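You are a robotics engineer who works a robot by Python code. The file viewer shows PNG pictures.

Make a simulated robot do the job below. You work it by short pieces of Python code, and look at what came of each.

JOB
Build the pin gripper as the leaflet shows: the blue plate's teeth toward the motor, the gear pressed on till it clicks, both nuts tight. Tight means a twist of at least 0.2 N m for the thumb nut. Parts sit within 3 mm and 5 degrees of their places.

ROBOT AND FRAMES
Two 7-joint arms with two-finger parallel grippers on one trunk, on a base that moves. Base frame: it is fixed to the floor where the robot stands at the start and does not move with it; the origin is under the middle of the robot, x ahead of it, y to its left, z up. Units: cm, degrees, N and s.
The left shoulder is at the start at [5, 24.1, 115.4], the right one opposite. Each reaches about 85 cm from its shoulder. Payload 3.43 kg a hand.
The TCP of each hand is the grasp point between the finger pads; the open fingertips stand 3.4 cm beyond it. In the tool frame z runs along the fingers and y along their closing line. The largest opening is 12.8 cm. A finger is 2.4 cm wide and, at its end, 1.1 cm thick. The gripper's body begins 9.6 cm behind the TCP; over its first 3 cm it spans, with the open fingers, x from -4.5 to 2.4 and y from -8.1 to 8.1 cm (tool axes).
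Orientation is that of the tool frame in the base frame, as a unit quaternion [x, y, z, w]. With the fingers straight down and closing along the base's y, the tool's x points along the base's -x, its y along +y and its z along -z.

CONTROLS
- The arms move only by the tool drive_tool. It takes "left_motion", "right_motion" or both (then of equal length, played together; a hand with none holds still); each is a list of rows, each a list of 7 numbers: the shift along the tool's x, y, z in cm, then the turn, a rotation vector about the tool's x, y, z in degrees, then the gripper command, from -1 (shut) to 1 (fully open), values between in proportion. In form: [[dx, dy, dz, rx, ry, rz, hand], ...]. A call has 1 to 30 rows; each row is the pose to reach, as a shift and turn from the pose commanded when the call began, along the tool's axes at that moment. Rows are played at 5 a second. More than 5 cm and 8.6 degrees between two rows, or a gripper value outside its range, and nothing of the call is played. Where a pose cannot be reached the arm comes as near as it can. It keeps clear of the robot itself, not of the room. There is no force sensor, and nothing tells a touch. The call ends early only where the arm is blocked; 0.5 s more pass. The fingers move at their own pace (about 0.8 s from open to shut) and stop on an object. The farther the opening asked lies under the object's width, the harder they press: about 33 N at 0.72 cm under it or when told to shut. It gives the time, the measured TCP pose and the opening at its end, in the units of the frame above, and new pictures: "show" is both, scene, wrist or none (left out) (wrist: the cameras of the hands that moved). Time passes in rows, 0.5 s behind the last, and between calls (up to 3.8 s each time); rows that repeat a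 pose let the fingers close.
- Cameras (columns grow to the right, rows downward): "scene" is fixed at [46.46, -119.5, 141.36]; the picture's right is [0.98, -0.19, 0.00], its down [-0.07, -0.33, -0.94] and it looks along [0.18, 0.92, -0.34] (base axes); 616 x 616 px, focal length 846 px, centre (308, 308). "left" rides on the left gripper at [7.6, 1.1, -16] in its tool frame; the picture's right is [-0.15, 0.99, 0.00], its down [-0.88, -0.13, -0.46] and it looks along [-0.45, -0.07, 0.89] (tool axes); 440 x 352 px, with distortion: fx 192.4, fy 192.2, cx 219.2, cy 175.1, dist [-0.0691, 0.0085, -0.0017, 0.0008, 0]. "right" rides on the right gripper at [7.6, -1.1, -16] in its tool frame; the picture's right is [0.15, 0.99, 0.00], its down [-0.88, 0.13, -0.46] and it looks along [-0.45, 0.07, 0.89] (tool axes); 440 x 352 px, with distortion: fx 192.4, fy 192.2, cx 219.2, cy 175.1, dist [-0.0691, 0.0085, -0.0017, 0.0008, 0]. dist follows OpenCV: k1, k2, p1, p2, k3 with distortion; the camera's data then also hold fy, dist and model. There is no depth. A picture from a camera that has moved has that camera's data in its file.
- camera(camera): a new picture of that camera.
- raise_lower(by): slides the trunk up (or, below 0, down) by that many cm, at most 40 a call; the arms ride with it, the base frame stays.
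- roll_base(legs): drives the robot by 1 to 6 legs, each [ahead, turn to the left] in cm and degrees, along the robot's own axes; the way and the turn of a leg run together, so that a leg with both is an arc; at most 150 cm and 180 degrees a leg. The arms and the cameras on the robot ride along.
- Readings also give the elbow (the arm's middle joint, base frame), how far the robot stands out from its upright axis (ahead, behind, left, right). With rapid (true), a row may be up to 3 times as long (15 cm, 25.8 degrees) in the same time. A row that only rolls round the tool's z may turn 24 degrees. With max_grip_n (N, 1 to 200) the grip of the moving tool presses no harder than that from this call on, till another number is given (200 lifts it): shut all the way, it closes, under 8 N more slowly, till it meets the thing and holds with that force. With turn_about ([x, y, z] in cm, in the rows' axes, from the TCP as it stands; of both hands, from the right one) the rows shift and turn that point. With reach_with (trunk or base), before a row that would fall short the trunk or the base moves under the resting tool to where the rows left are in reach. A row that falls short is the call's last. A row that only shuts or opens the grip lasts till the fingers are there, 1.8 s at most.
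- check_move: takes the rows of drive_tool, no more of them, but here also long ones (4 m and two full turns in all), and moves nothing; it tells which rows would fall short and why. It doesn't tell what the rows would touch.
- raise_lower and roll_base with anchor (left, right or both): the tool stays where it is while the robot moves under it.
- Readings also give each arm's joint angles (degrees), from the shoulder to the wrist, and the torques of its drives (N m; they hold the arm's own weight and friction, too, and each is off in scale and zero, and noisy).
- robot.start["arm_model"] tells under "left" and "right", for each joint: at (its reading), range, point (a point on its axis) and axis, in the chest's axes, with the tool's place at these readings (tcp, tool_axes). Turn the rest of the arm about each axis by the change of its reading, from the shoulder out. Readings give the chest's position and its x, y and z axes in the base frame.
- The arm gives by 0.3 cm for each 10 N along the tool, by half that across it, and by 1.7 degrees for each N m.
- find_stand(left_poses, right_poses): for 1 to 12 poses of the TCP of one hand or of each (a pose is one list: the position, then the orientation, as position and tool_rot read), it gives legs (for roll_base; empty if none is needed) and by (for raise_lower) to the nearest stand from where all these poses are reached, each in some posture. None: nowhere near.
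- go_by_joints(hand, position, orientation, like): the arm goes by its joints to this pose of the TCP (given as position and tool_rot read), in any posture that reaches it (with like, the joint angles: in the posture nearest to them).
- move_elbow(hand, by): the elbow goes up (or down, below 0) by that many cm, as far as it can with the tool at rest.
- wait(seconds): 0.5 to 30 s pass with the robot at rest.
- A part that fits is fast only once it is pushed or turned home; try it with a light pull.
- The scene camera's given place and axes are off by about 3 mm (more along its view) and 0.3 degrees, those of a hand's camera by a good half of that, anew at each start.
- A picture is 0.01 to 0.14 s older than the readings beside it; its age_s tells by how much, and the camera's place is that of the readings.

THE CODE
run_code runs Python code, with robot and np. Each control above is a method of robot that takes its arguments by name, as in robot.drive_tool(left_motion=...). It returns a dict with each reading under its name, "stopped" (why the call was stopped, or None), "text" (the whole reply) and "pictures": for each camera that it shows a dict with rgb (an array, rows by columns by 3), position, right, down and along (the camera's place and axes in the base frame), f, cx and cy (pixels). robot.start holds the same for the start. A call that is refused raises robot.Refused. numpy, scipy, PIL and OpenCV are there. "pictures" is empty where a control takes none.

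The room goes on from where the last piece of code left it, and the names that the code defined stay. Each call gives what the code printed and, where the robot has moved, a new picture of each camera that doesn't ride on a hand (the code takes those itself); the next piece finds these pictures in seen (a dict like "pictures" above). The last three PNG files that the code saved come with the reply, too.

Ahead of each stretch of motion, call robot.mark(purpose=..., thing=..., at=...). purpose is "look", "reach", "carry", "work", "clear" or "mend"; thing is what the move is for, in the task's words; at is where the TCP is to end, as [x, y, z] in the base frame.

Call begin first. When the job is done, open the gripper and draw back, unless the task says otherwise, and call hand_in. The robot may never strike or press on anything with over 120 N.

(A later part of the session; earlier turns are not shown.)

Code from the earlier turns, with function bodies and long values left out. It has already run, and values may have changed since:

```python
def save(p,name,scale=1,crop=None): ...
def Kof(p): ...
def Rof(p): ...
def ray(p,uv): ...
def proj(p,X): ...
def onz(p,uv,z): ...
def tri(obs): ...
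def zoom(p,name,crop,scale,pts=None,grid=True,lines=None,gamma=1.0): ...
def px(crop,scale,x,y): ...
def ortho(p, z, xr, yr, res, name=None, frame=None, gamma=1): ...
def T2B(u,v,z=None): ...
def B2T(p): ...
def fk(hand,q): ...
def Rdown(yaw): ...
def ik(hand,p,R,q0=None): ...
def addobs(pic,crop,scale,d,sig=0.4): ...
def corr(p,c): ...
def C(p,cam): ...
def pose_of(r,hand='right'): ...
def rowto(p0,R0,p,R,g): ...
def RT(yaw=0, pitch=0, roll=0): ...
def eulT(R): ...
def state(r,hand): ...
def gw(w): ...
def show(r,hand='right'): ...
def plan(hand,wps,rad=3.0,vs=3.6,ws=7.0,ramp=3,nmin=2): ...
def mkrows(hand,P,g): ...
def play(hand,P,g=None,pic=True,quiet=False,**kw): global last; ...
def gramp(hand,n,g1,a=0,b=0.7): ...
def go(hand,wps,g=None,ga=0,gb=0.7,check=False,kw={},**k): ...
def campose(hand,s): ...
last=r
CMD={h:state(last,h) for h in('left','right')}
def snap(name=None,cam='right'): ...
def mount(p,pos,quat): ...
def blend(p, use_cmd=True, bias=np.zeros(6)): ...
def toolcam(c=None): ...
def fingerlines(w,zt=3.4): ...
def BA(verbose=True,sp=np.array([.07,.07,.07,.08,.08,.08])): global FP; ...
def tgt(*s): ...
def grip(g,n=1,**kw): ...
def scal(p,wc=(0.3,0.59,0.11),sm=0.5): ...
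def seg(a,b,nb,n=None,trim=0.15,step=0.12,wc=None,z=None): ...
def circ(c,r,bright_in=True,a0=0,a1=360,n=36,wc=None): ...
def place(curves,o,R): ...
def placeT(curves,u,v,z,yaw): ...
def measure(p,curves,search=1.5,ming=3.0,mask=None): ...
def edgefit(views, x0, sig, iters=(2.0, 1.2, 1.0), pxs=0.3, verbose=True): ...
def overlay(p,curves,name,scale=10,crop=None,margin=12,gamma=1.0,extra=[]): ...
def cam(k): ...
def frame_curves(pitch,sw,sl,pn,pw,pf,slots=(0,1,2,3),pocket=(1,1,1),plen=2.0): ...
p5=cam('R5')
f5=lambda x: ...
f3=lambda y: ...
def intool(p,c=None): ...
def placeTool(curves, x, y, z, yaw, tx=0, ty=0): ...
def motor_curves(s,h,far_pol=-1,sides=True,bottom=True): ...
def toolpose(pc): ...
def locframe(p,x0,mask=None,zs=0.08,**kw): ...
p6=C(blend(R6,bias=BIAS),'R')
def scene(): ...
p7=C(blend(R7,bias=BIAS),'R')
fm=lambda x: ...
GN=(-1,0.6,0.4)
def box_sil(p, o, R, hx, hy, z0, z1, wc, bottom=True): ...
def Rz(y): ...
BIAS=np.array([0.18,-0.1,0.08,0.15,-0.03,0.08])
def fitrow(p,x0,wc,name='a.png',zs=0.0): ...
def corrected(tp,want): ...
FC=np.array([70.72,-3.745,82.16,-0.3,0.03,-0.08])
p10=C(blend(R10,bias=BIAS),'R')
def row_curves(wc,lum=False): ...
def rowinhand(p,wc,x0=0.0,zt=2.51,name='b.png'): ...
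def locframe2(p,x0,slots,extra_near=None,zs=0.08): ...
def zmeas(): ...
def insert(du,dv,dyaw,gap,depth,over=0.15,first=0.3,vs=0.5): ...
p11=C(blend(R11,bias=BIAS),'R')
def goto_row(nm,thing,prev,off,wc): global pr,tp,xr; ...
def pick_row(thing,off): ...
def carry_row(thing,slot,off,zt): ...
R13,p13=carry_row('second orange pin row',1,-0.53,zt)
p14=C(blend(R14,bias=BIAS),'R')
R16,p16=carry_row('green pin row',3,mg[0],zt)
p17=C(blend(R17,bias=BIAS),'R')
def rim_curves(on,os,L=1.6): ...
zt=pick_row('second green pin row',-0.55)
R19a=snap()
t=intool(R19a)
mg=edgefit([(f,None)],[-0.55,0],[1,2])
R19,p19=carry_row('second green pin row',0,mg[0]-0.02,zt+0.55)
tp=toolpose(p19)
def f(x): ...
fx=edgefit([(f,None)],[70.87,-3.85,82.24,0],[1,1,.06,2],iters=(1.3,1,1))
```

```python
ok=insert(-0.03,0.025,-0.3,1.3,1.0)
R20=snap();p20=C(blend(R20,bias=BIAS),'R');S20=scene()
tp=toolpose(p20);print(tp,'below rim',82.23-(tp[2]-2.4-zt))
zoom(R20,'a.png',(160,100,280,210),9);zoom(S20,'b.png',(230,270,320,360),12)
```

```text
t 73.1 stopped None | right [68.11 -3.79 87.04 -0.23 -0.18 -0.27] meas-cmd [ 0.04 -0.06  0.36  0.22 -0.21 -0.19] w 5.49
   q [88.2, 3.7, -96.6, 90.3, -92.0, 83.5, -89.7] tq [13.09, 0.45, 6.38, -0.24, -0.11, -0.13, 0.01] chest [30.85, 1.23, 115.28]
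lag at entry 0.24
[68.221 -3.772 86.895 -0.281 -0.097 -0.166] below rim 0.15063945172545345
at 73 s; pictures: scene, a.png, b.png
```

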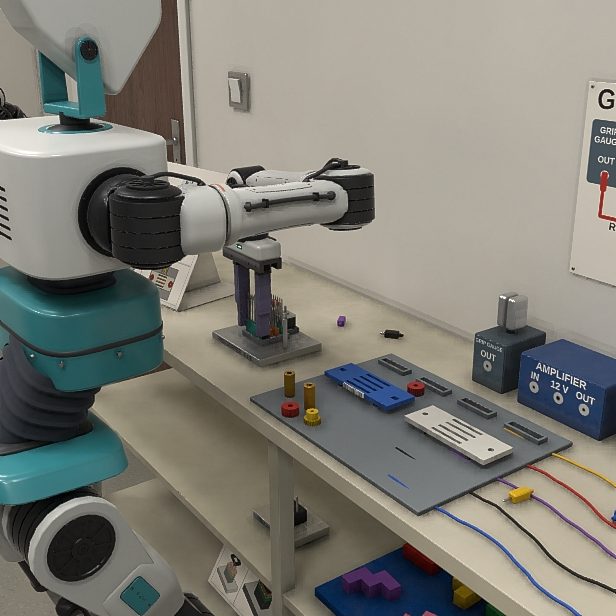

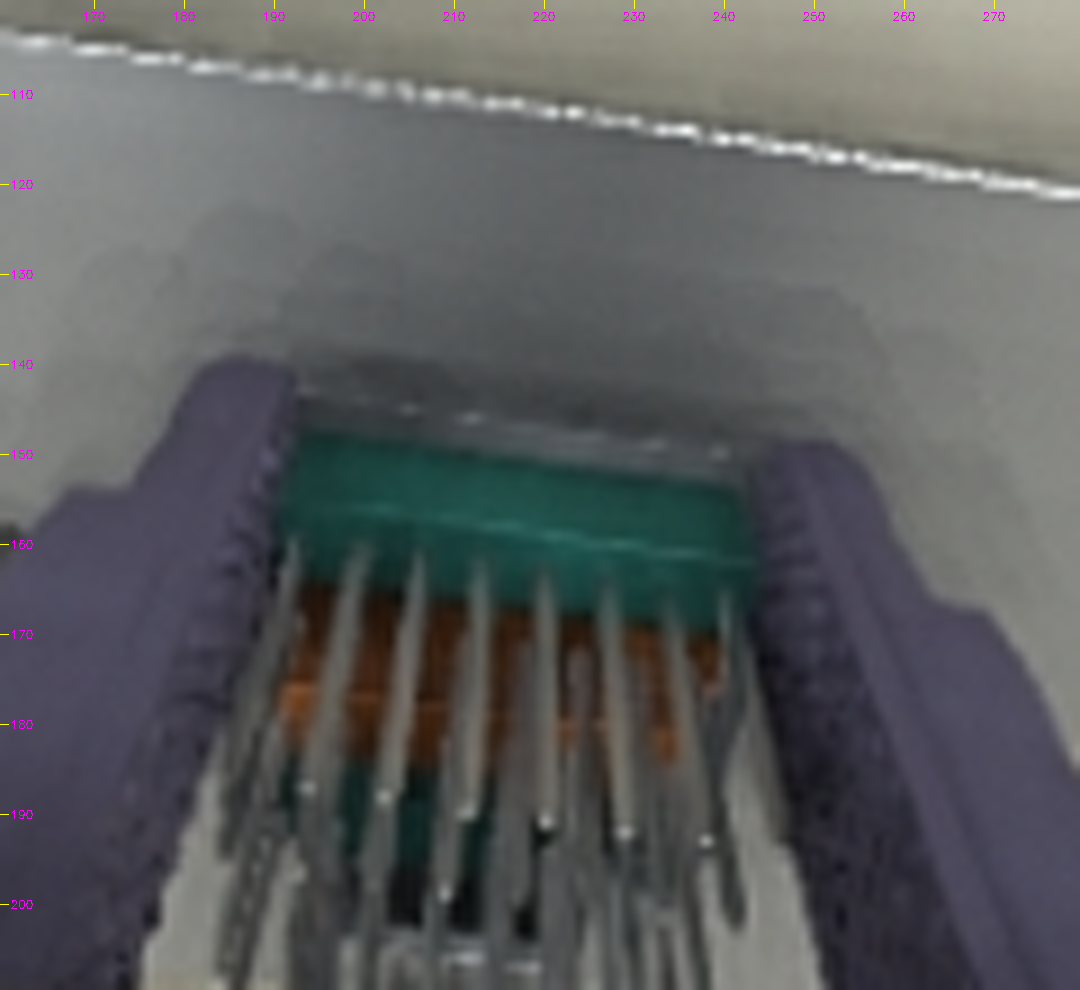

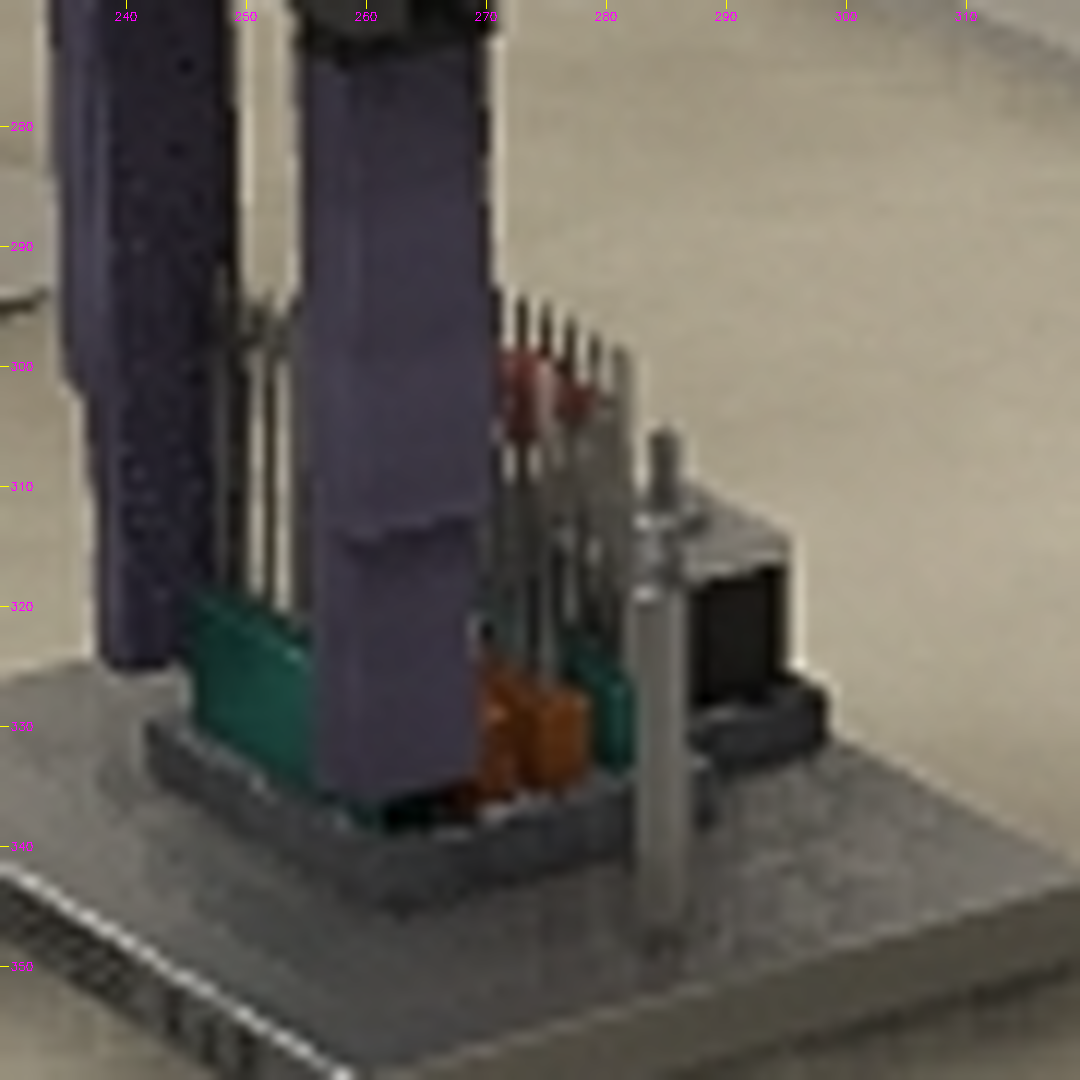

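```python
c=CMD['right'].copy(); c[2]-=0.85
r=go('right',[c],vs=0.45,ramp=1)
R20=snap();p20=C(blend(R20,bias=BIAS),'R');S20=scene()
tp=toolpose(p20);print(tp,'below rim',82.23-(tp[2]-2.4-zt))
zoom(R20,'a.png',(160,100,280,210),9);zoom(S20,'b.png',(230,270,320,360),12)
```

```text
t 73.9 stopped None | right [68.2  -3.85 86.14 -0.23 -0.2  -0.16] meas-cmd [ 0.14 -0.13  0.31  0.22 -0.23 -0.08] w 5.49
   q [87.5, 3.6, -97.1, 90.1, -92.7, 82.8, -89.7] tq [10.97, -0.75, 5.07, -0.19, -0.23, -0.34, 0.05] chest [30.83, 1.21, 115.29]
[68.281 -3.819 86.072 -0.272 -0.091 -0.11 ] below rim 0.973905366292442
at 74 s; pictures: scene, a.png, b.png
```

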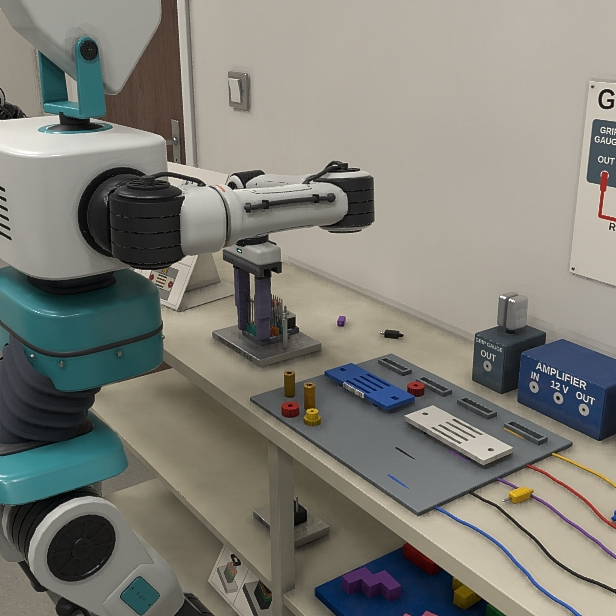

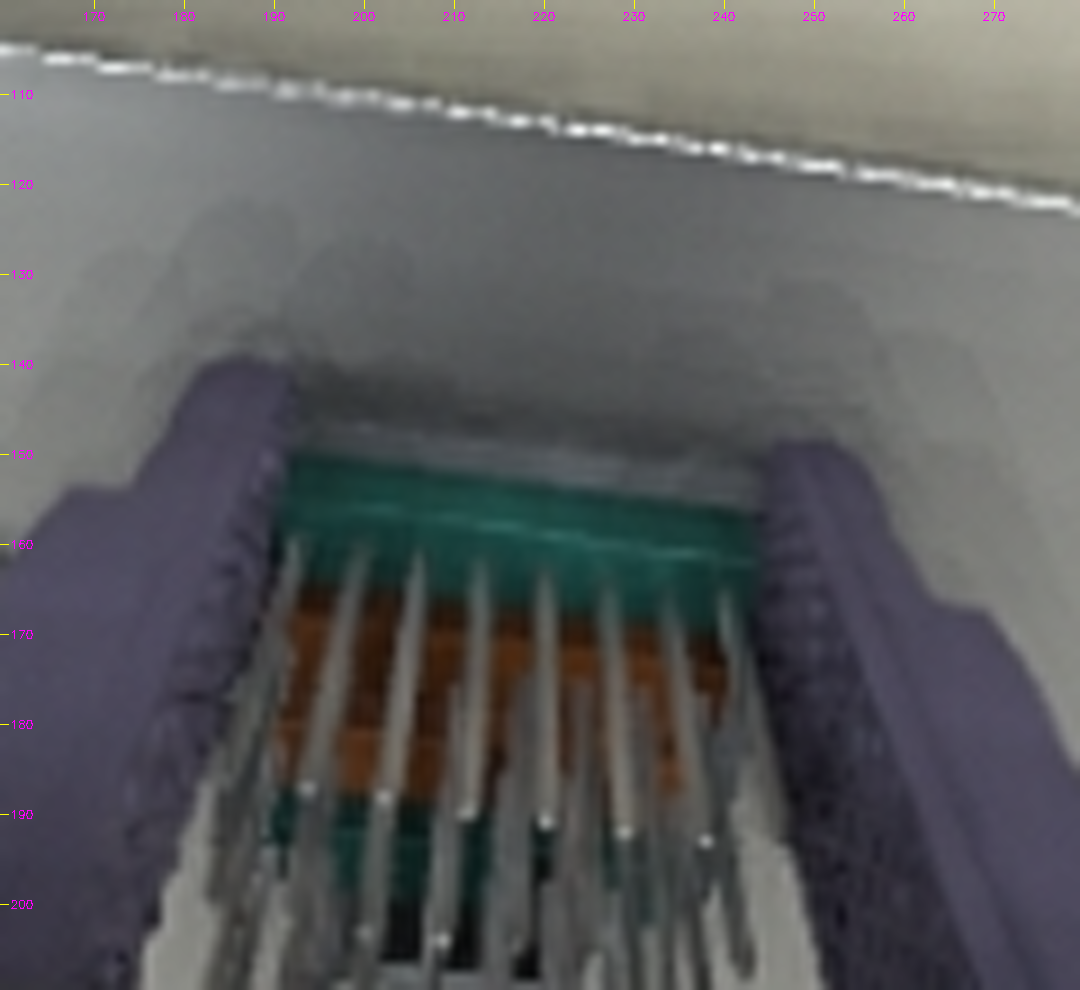

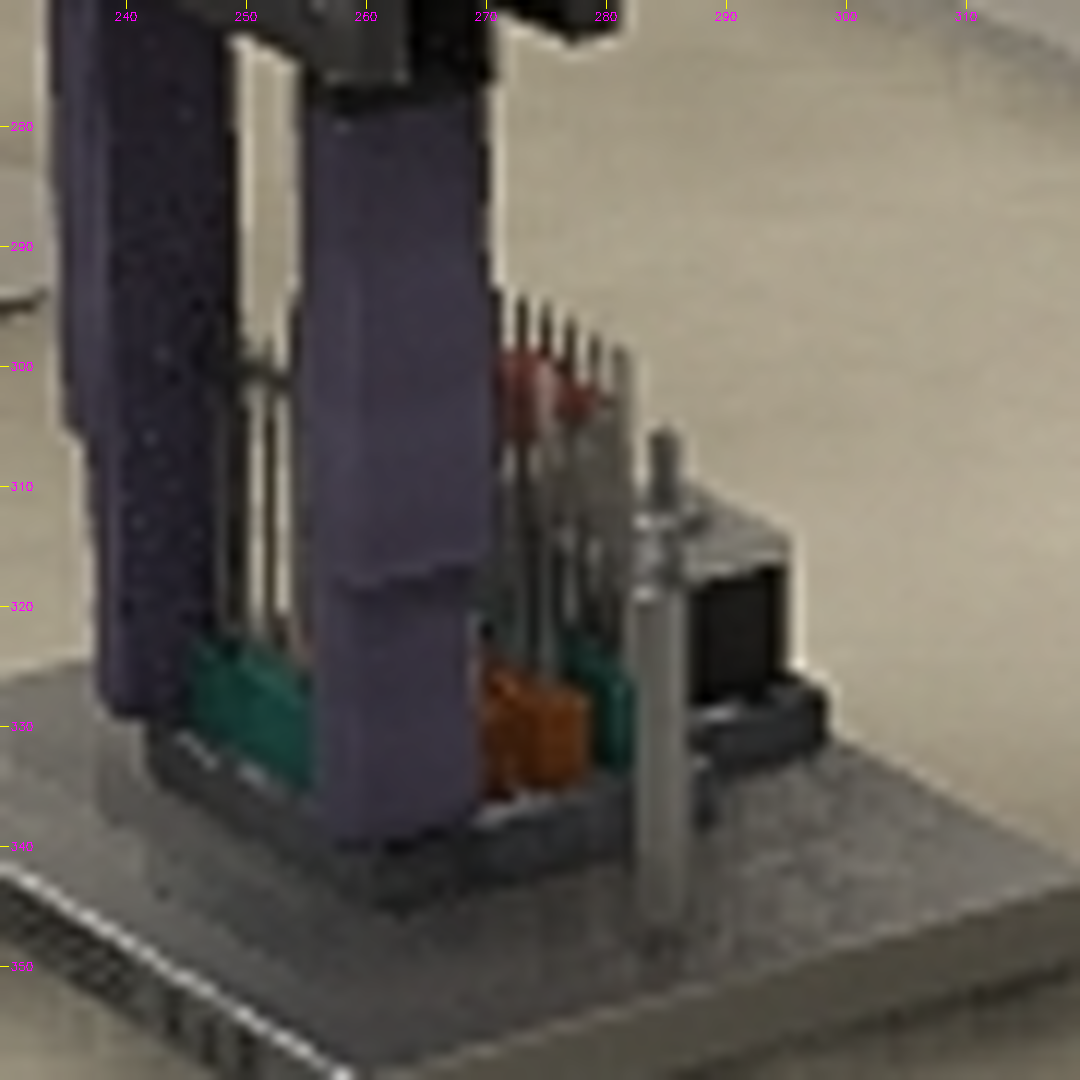

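```python
for nm,p in (('a.png',p6),('b.png',p10),('c.png',p16)):
    A=proj(p,[T2B(70.86,-3.85+s*6.6,z) for s in(-1,1) for z in(81.2,88.0)])
    zoom(p,nm,(100,30,340,200),5,pts=A)
```

```text
at 74 s; pictures: a.png, b.png, c.png
```

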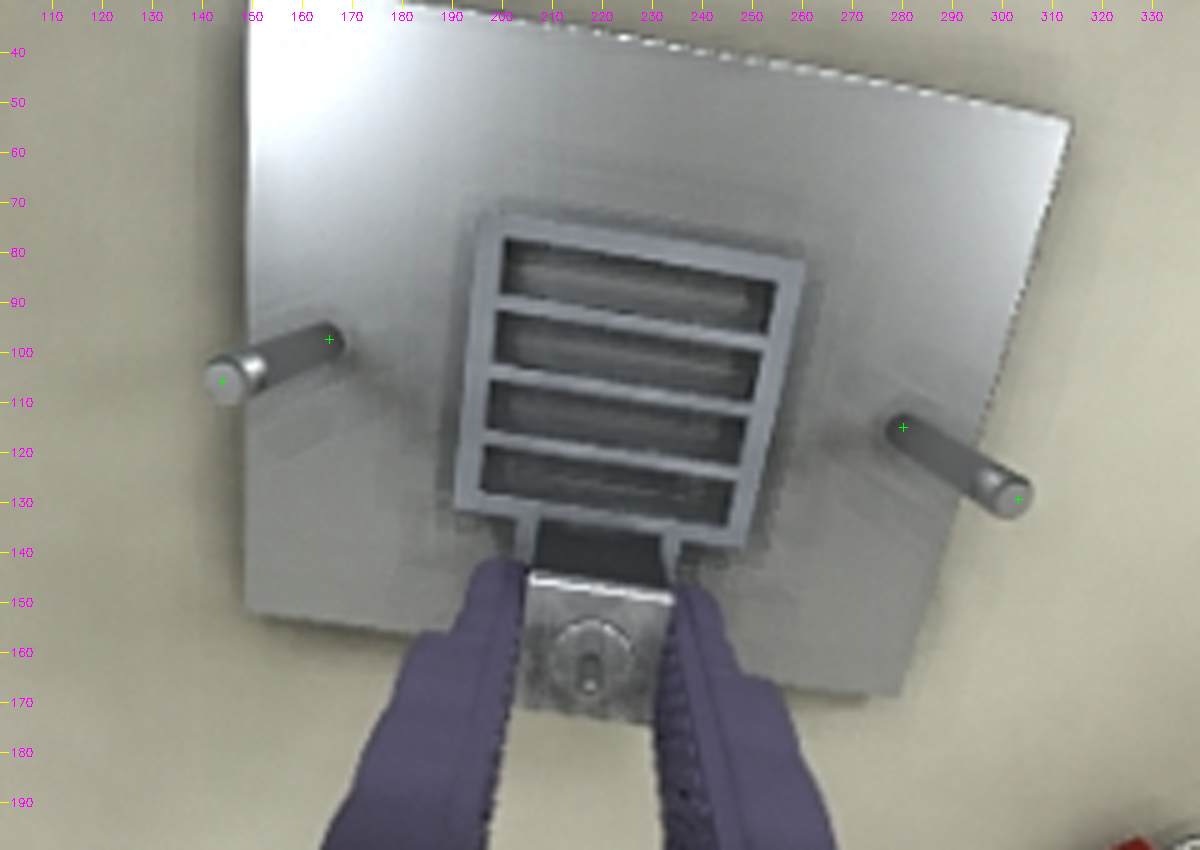

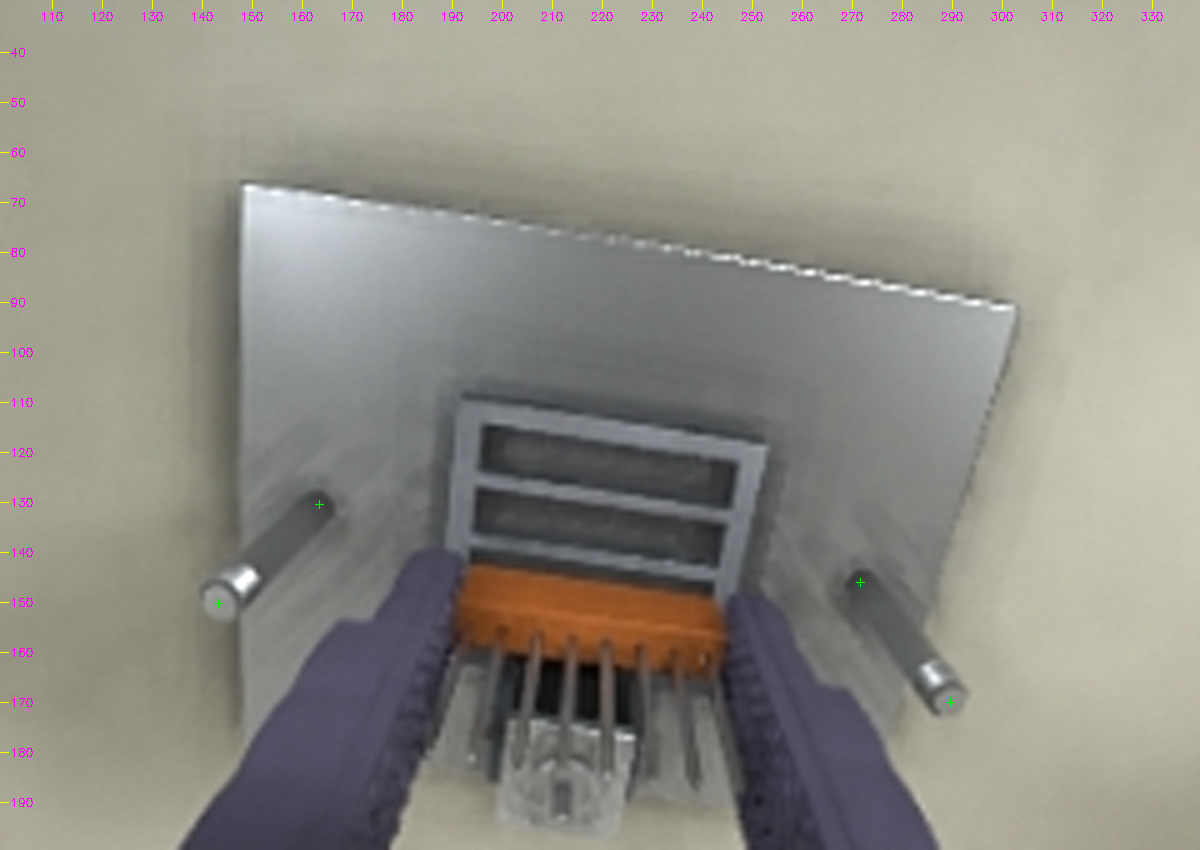

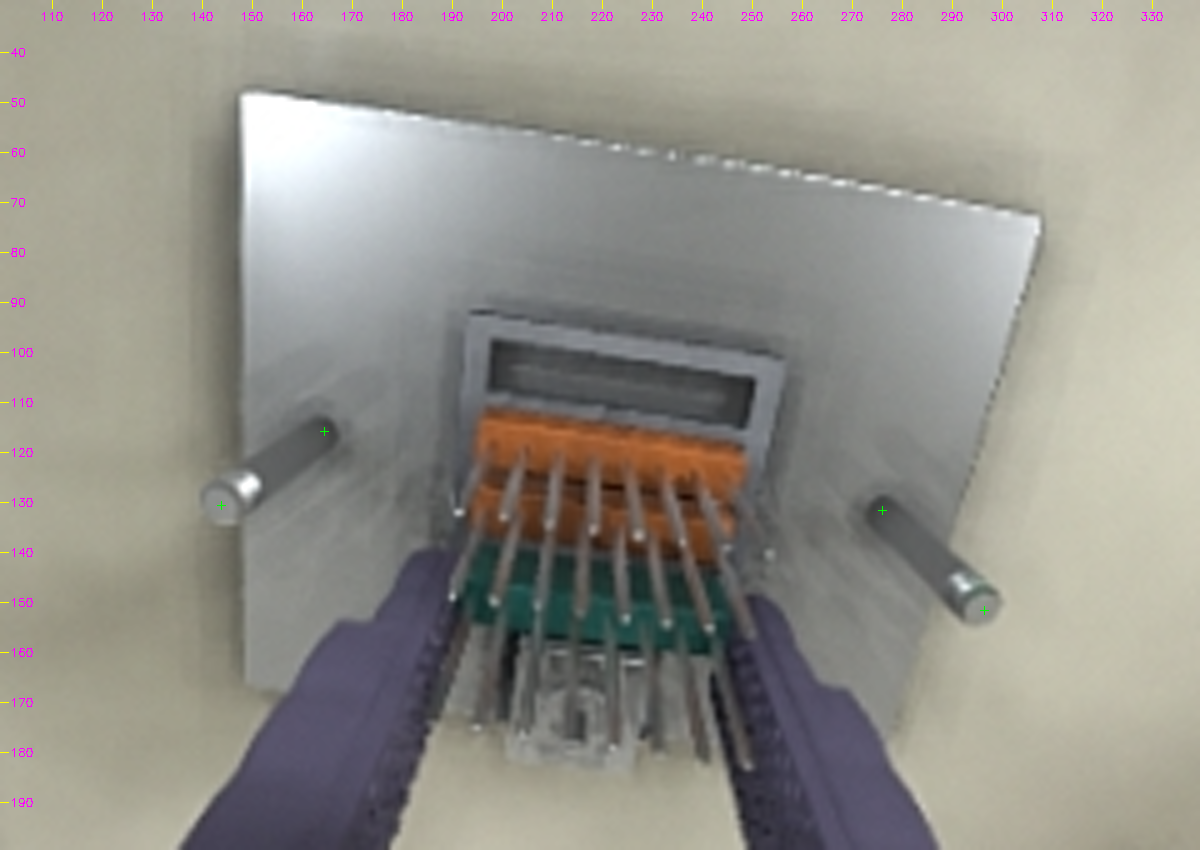

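```python
def cyl_sil(p,c,r,z0,z1,bright,wc=None,top=True,n=20,bot=False,sides=(-1,1)):
    d=p['position'][:2]-c[:2];D=np.linalg.norm(d);a=np.arctan2(d[1],d[0]);al=np.arccos(min(r/D,0.999));cs=[]
    for s in sides:
        e=np.array([np.cos(a+s*al),np.sin(a+s*al),0]);b=np.r_[c[:2],0]+r*e
        cs.append(seg(b+[0,0,z0],b+[0,0,z1],-e if bright else e,n=n,trim=0.1,wc=wc))
    if top: cs.append(circ(np.r_[c[:2],z1],r,bright,np.degrees(a+al),np.degrees(a+2*np.pi-al),n=14,wc=wc))
    if bot: cs.append(circ(np.r_[c[:2],z0],r,bright,np.degrees(a-al),np.degrees(a+al),n=14,wc=wc))
    return cs
def fixw(x,a,b,z=0): return T2B(x[0],x[1],x[2])+Rz(x[3]).apply([a,b,z])
def posts(p,x,g,sides=(-1,1)):
    cs=[]
    for s in sides:
        c=fixw(x,g[0],s*g[1])
        cs+=cyl_sil(p,c,g[2],x[2]-0.9,x[2]+4.0,False,top=False)
        cs+=cyl_sil(p,c,g[4],x[2]+g[3]-0.3,x[2]+g[3],False,n=2)
    return cs
VW=[(p5,(0,1,2,3)),(p6,(0,1,2,3)),(p7,(0,1,2)),(p10,(0,1)),(p11,(0,1)),(p16,(0,)),(p17,(0,))]
def mk(i):
    p,sl=VW[i]
    return lambda x:(p,placeT(frame_curves(1.4,1.1,5.72,3.0,1.447,5.9,slots=sl,pocket=(0,0,0)),*x[5+4*i:9+4*i])+posts(p,x[5+4*i:9+4*i],x[:5]))
x=edgefit([(mk(i),None) for i in range(len(VW))],[0,6.6,0.4,5.65,0.4]+[70.86,-3.85,82.24,0]*len(VW),[.3,.3,.1,.5,.1]+[.3,.3,.08,.3]*len(VW),iters=(1.5,1.2,1,1))
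PG=x[:5].copy()
overlay(*mk(3)(x),'a.png');overlay(*mk(1)(x),'b.png')
```

```text
edges used 1759 of 1866 rms px 0.15 
 x [-0.005  6.606  0.396  5.527  0.398 70.841 -3.865 82.282 -0.026 70.908 -3.869 82.215 -0.097 70.84  -3.866 82.219 -0.146 70.89  -3.839 82.24  -0.081 70.801
 -3.856 82.231  0.088 70.88  -3.87  82.251  0.028 70.884 -3.844 82.169 -0.014] 
 sd [0.012 0.02  0.003 0.047 0.007 0.007 0.014 0.062 0.097 0.006 0.011 0.036 0.067 0.005 0.01  0.035 0.061 0.011 0.012 0.04  0.109 0.011 0.011 0.037 0.108 0.008
 0.014 0.044 0.098 0.008 0.013 0.044 0.095]
at 74 s; pictures: a.png, b.png
```

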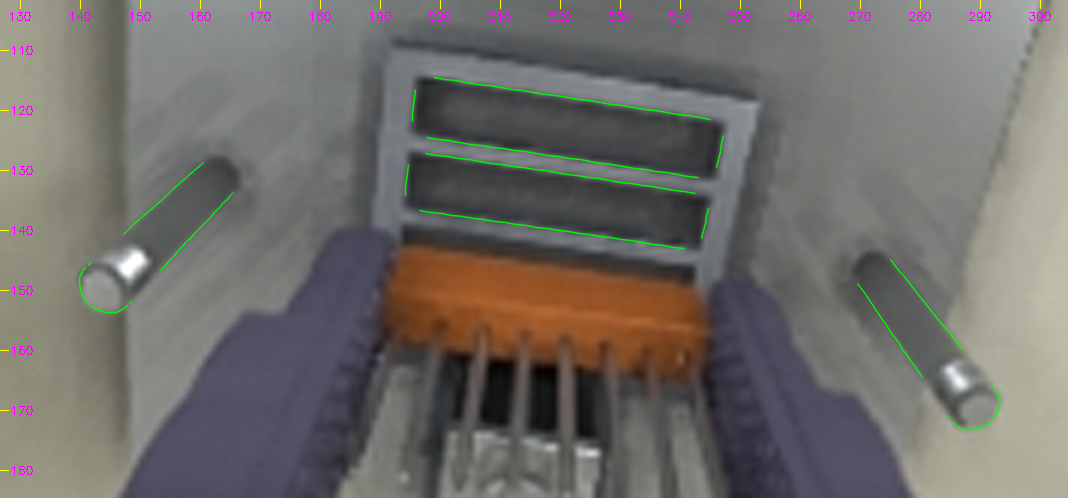

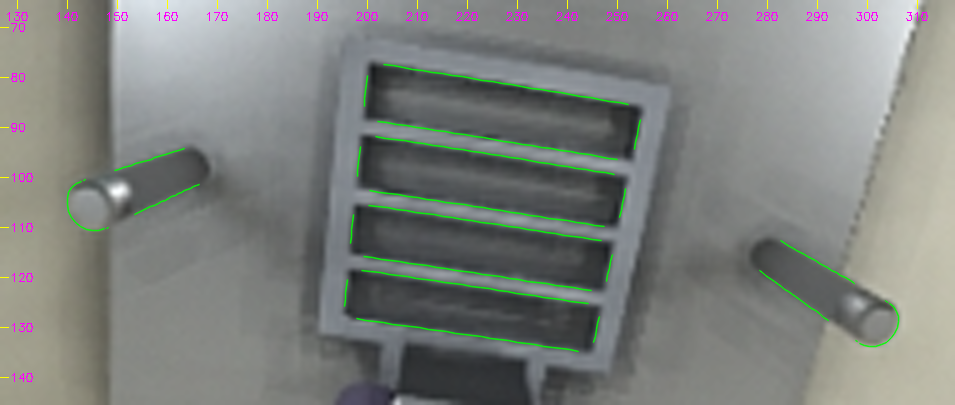

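```python
BR=(0.7,0.3,-1.0)
def spacer_curves(p,c,ro=0.9,ri=0.45,L=4.2):
    cs=cyl_sil(p,c,ro,c[2]-L,c[2],True,wc=BR,bot=True,n=10)
    return cs
def fitspacer(p,u,v,name='a.png',z=84.62,zs=0):
    f=lambda x:(p,spacer_curves(p,T2B(x[0],x[1],x[2]),x[3],L=x[4]))
    x=edgefit([(f,None)],[u,v,z,0.9,4.2],[1,1,zs,.1,0],iters=(2.5,1.5,1)); overlay(*f(x),name); return x
c=CMD['right'].copy()
robot.mark(purpose='clear',thing='second green pin row',at=list(T2B(c[0],c[1],94)))
grip(gw(6.6),quiet=True)
robot.mark(purpose='reach',thing='spacer',at=list(T2B(61.62,-25.55,86)))
r=go('right',[(c[0],c[1],94.5),tgt(61.62,-25.55,94.5,0,0,0),tgt(61.62,-25.55,88.8,0,0,0)],g=gw(3.2),ga=0.35,gb=0.7,rad=[1.8,4])
R21=snap();p21=C(blend(R21,bias=BIAS),'R')
xs=fitspacer(p21,61.62,-25.55);tp=toolpose(p21);print(tp)
zoom(R21,'b.png',(140,70,300,210),7);zoom(scene(),'c.png',(230,270,320,360),12)
```

```text
t 77.5 stopped None | right [ 61.54 -25.47  88.87  -0.23  -0.29  -0.29] meas-cmd [ 0.1  -0.02  0.15 -0.08 -0.32 -0.21] w 3.18
   q [89.0, 47.1, -95.2, 132.7, -94.7, 86.4, -90.8] tq [9.37, 0.35, 5.04, 0.48, -0.07, -0.09, 0.01] chest [30.99, 1.35, 115.24]
edges used 44 of 48 rms px 0.25 
 x [ 61.749 -25.551  84.62    0.827   4.2  ] 
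 sd [0.026 0.02  0.    0.016 0.   ]
[ 61.558 -25.489  88.787  -0.154  -0.12   -0.218]
at 77 s; pictures: scene, a.png, b.png, c.png
```

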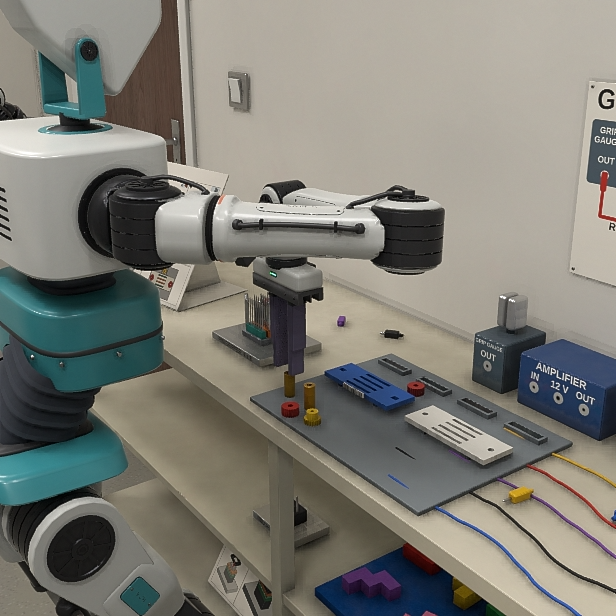

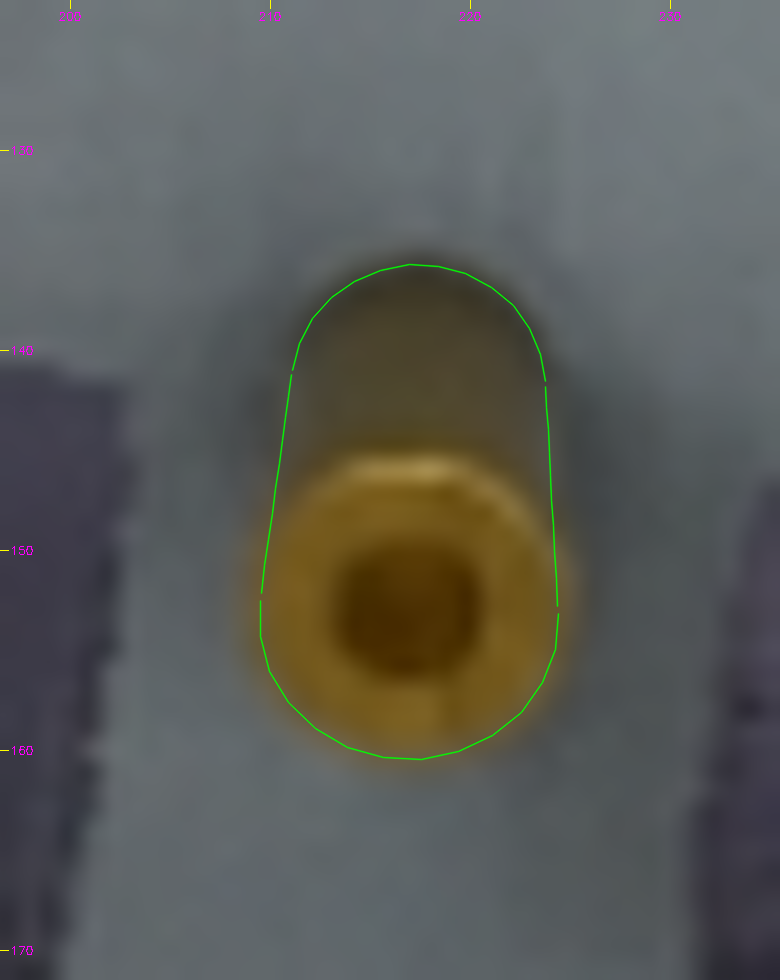

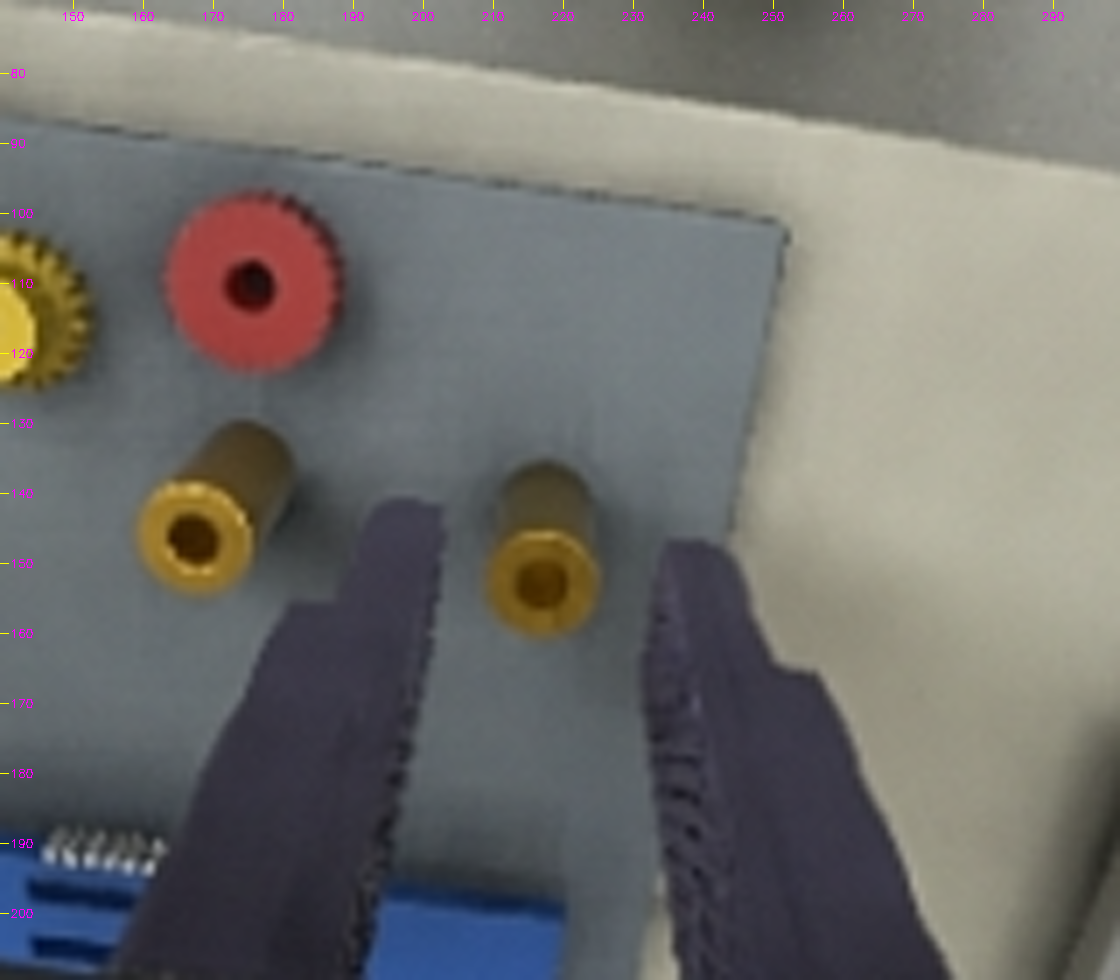

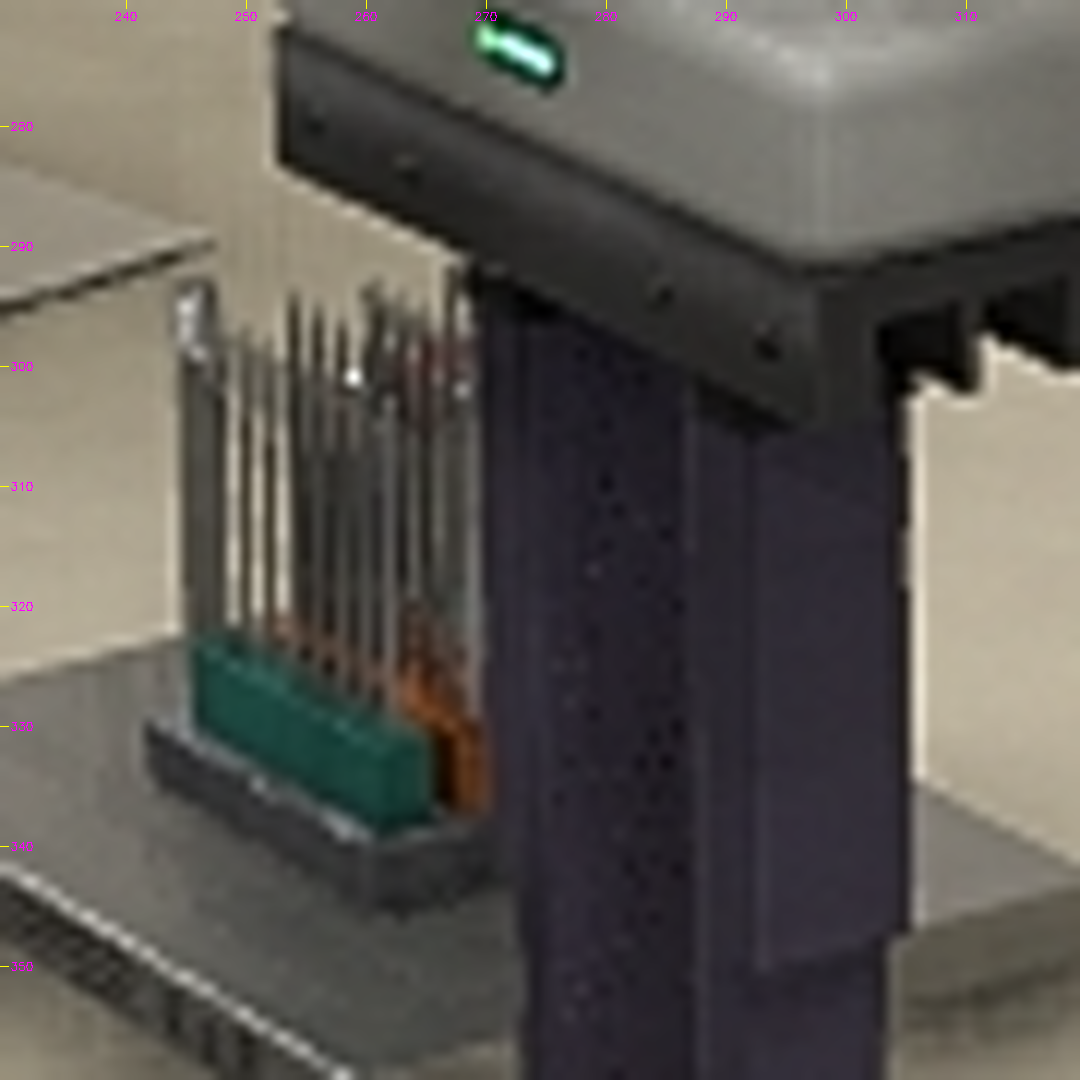

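```python
RED=(1,0,0)
def fitring(p,u,v,z,ri,ro,wc=RED,wo=None,name=None,zs=0,verbose=True):
    f=lambda x:(p,[circ(T2B(x[0],x[1],x[2]),x[3],False,wc=wc,n=24),circ(T2B(x[0],x[1],x[2]),x[4],True,wc=wo or wc)])
    x=edgefit([(f,None)],[u,v,z,ri,ro],[1,1,zs,.1,.1],iters=(2.0,1.3,1),verbose=verbose)
    if name: overlay(*f(x),name)
    return x
xs=fitring(p21,61.7,-25.55,84.62,0.45,0.9,name='a.png')
fitring(p21,61.7,-31.0,84.62,0.45,0.9);fitring(cam('R4'),61.62,-31.0,84.62,0.45,0.9);fitring(cam('R4'),61.62,-25.55,84.62,0.45,0.9)
robot.mark(purpose='reach',thing='spacer',at=list(T2B(xs[0],xs[1],86)))
go('right',[corrected(tp,[xs[0],xs[1],85.9,0,0,0])],g=gw(2.6),vs=1.2,ramp=1.5,kw=dict(quiet=True))
grip(-1)
R22=snap();p22=C(blend(R22,bias=BIAS),'R');tp=toolpose(p22);print(tp)
zoom(R22,'b.png',(180,115,260,195),13)
```

```text
edges used 55 of 60 rms px 0.15 
 x [ 61.68  -25.547  84.62    0.422   0.897] 
 sd [0.015 0.016 0.    0.015 0.015]
edges used 60 of 60 rms px 0.14 
 x [ 61.705 -31.035  84.62    0.405   0.902] 
 sd [0.014 0.014 0.    0.016 0.013]
edges used 60 of 60 rms px 0.28 
 x [ 61.638 -31.023  84.62    0.419   0.873] 
 sd [0.014 0.011 0.    0.014 0.011]
edges used 60 of 60 rms px 0.17 
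 x [ 61.607 -25.569  84.62    0.42    0.871] 
 sd [0.011 0.011 0.    0.011 0.01 ]
t 79.4 stopped None | right [ 61.66 -25.45  86.01   0.13   0.02  -0.11] meas-cmd [ 0.1   0.06  0.18  0.12 -0.13 -0.25] w 1.7
   q [87.1, 46.8, -99.0, 131.4, -98.9, 83.2, -91.8] tq [10.28, 0.46, 5.7, 0.61, 0.0, -0.12, -0.04] chest [31.09, 1.31, 115.01]
[ 61.719 -25.525  85.965   0.178   0.051  -0.011]
at 79 s; pictures: scene, a.png, b.png
```

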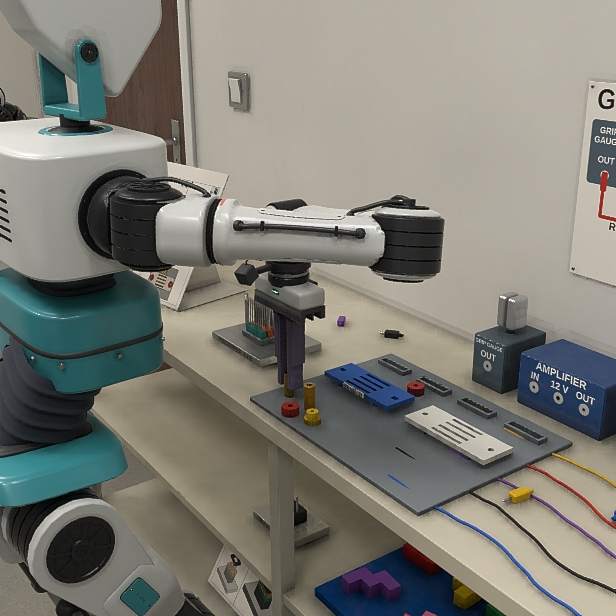

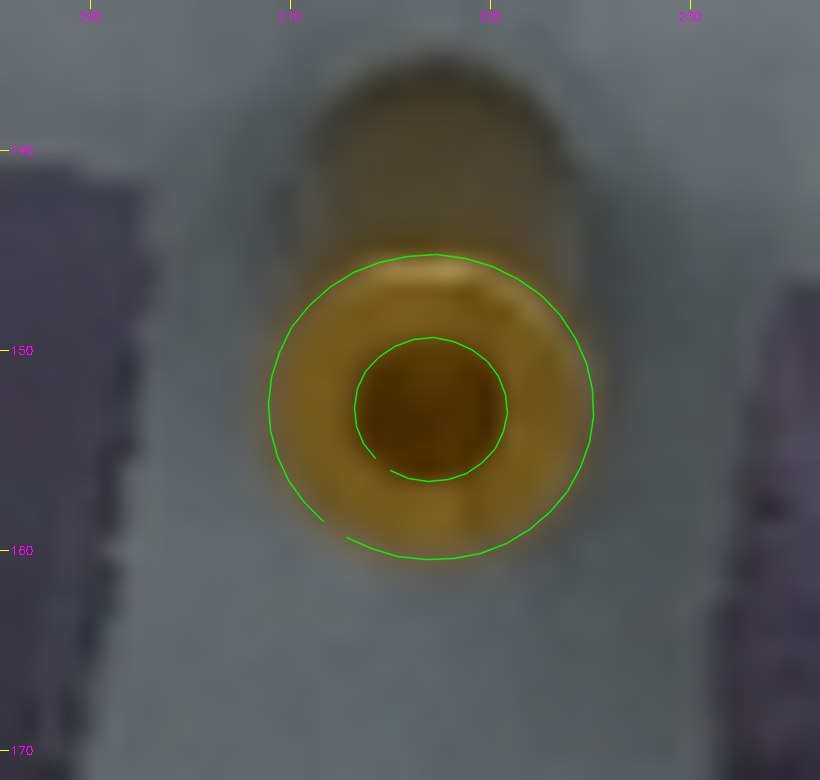

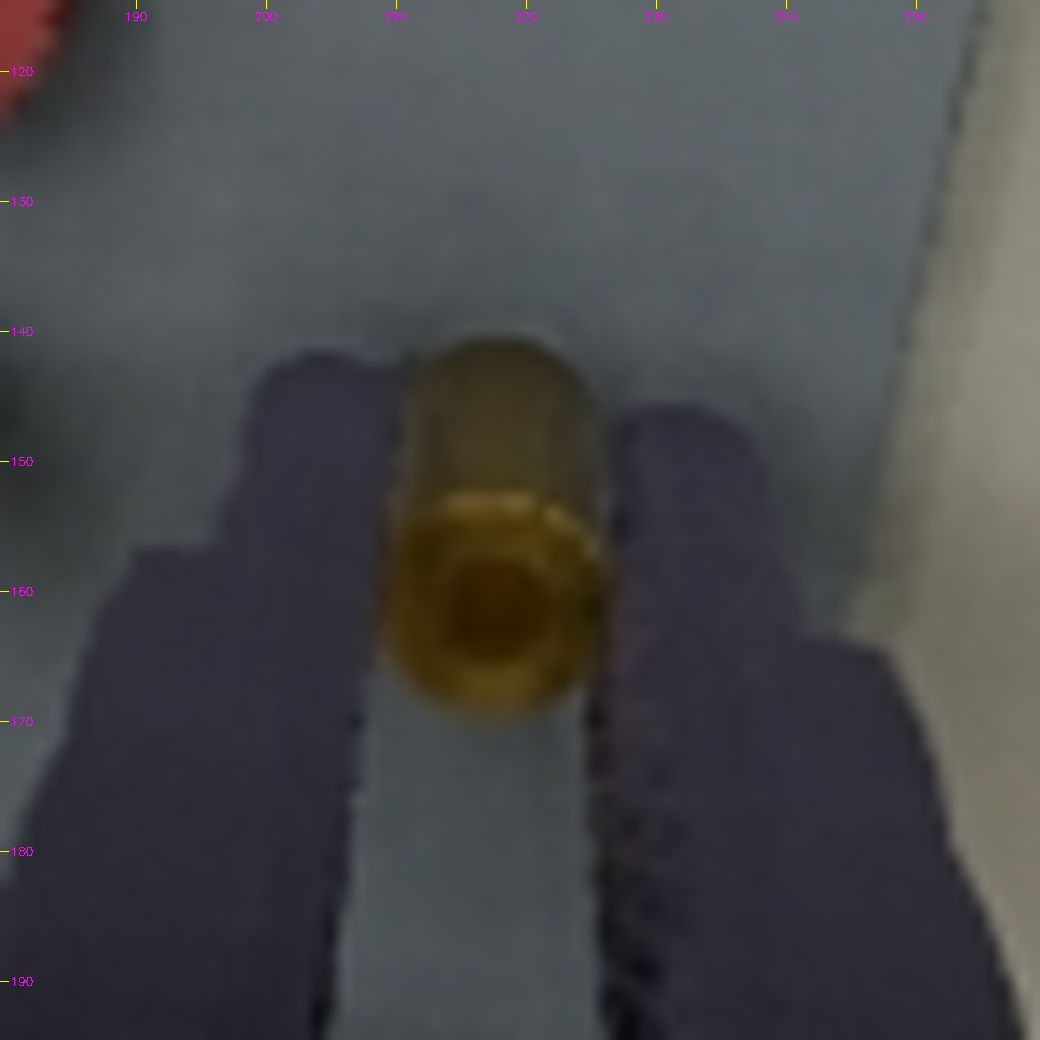

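```python
zb=tp[2]-80.43
c=CMD['right'].copy()
robot.mark(purpose='carry',thing='spacer',at=list(T2B(70.86,2.75,86.8)))
w=[FC[0]+0.02,FC[1]+6.6,96.3,-0.15,FC[4],FC[5]]
go('right',[(c[0],c[1],96.3),w,(w[0],w[1],FC[2]+5.57+0.8+zb)],rad=[5,1.5])
R23=snap();p23=C(blend(R23,bias=BIAS),'R');tp=toolpose(p23);print(tp,zb)
zoom(R23,'a.png',(100,70,270,210),7);zoom(R23,'b.png',(190,120,250,180),16);zoom(scene(),'c.png',(220,260,310,350),12)
```

```text
t 82.5 stopped None | right [70.84  2.6  94.23  0.13 -0.11 -0.02] meas-cmd [ 0.13 -0.25  0.16  0.28 -0.14  0.06] w 1.7
   q [95.2, -8.9, -91.4, 70.7, -84.5, 89.6, -97.5] tq [14.08, 1.1, 6.47, -0.76, -0.11, -0.1, 0.01] chest [30.96, 1.32, 115.1]
[70.902  2.653 94.163  0.108 -0.037 -0.044] 5.535267984881614
at 83 s; pictures: scene, a.png, b.png, c.png
```

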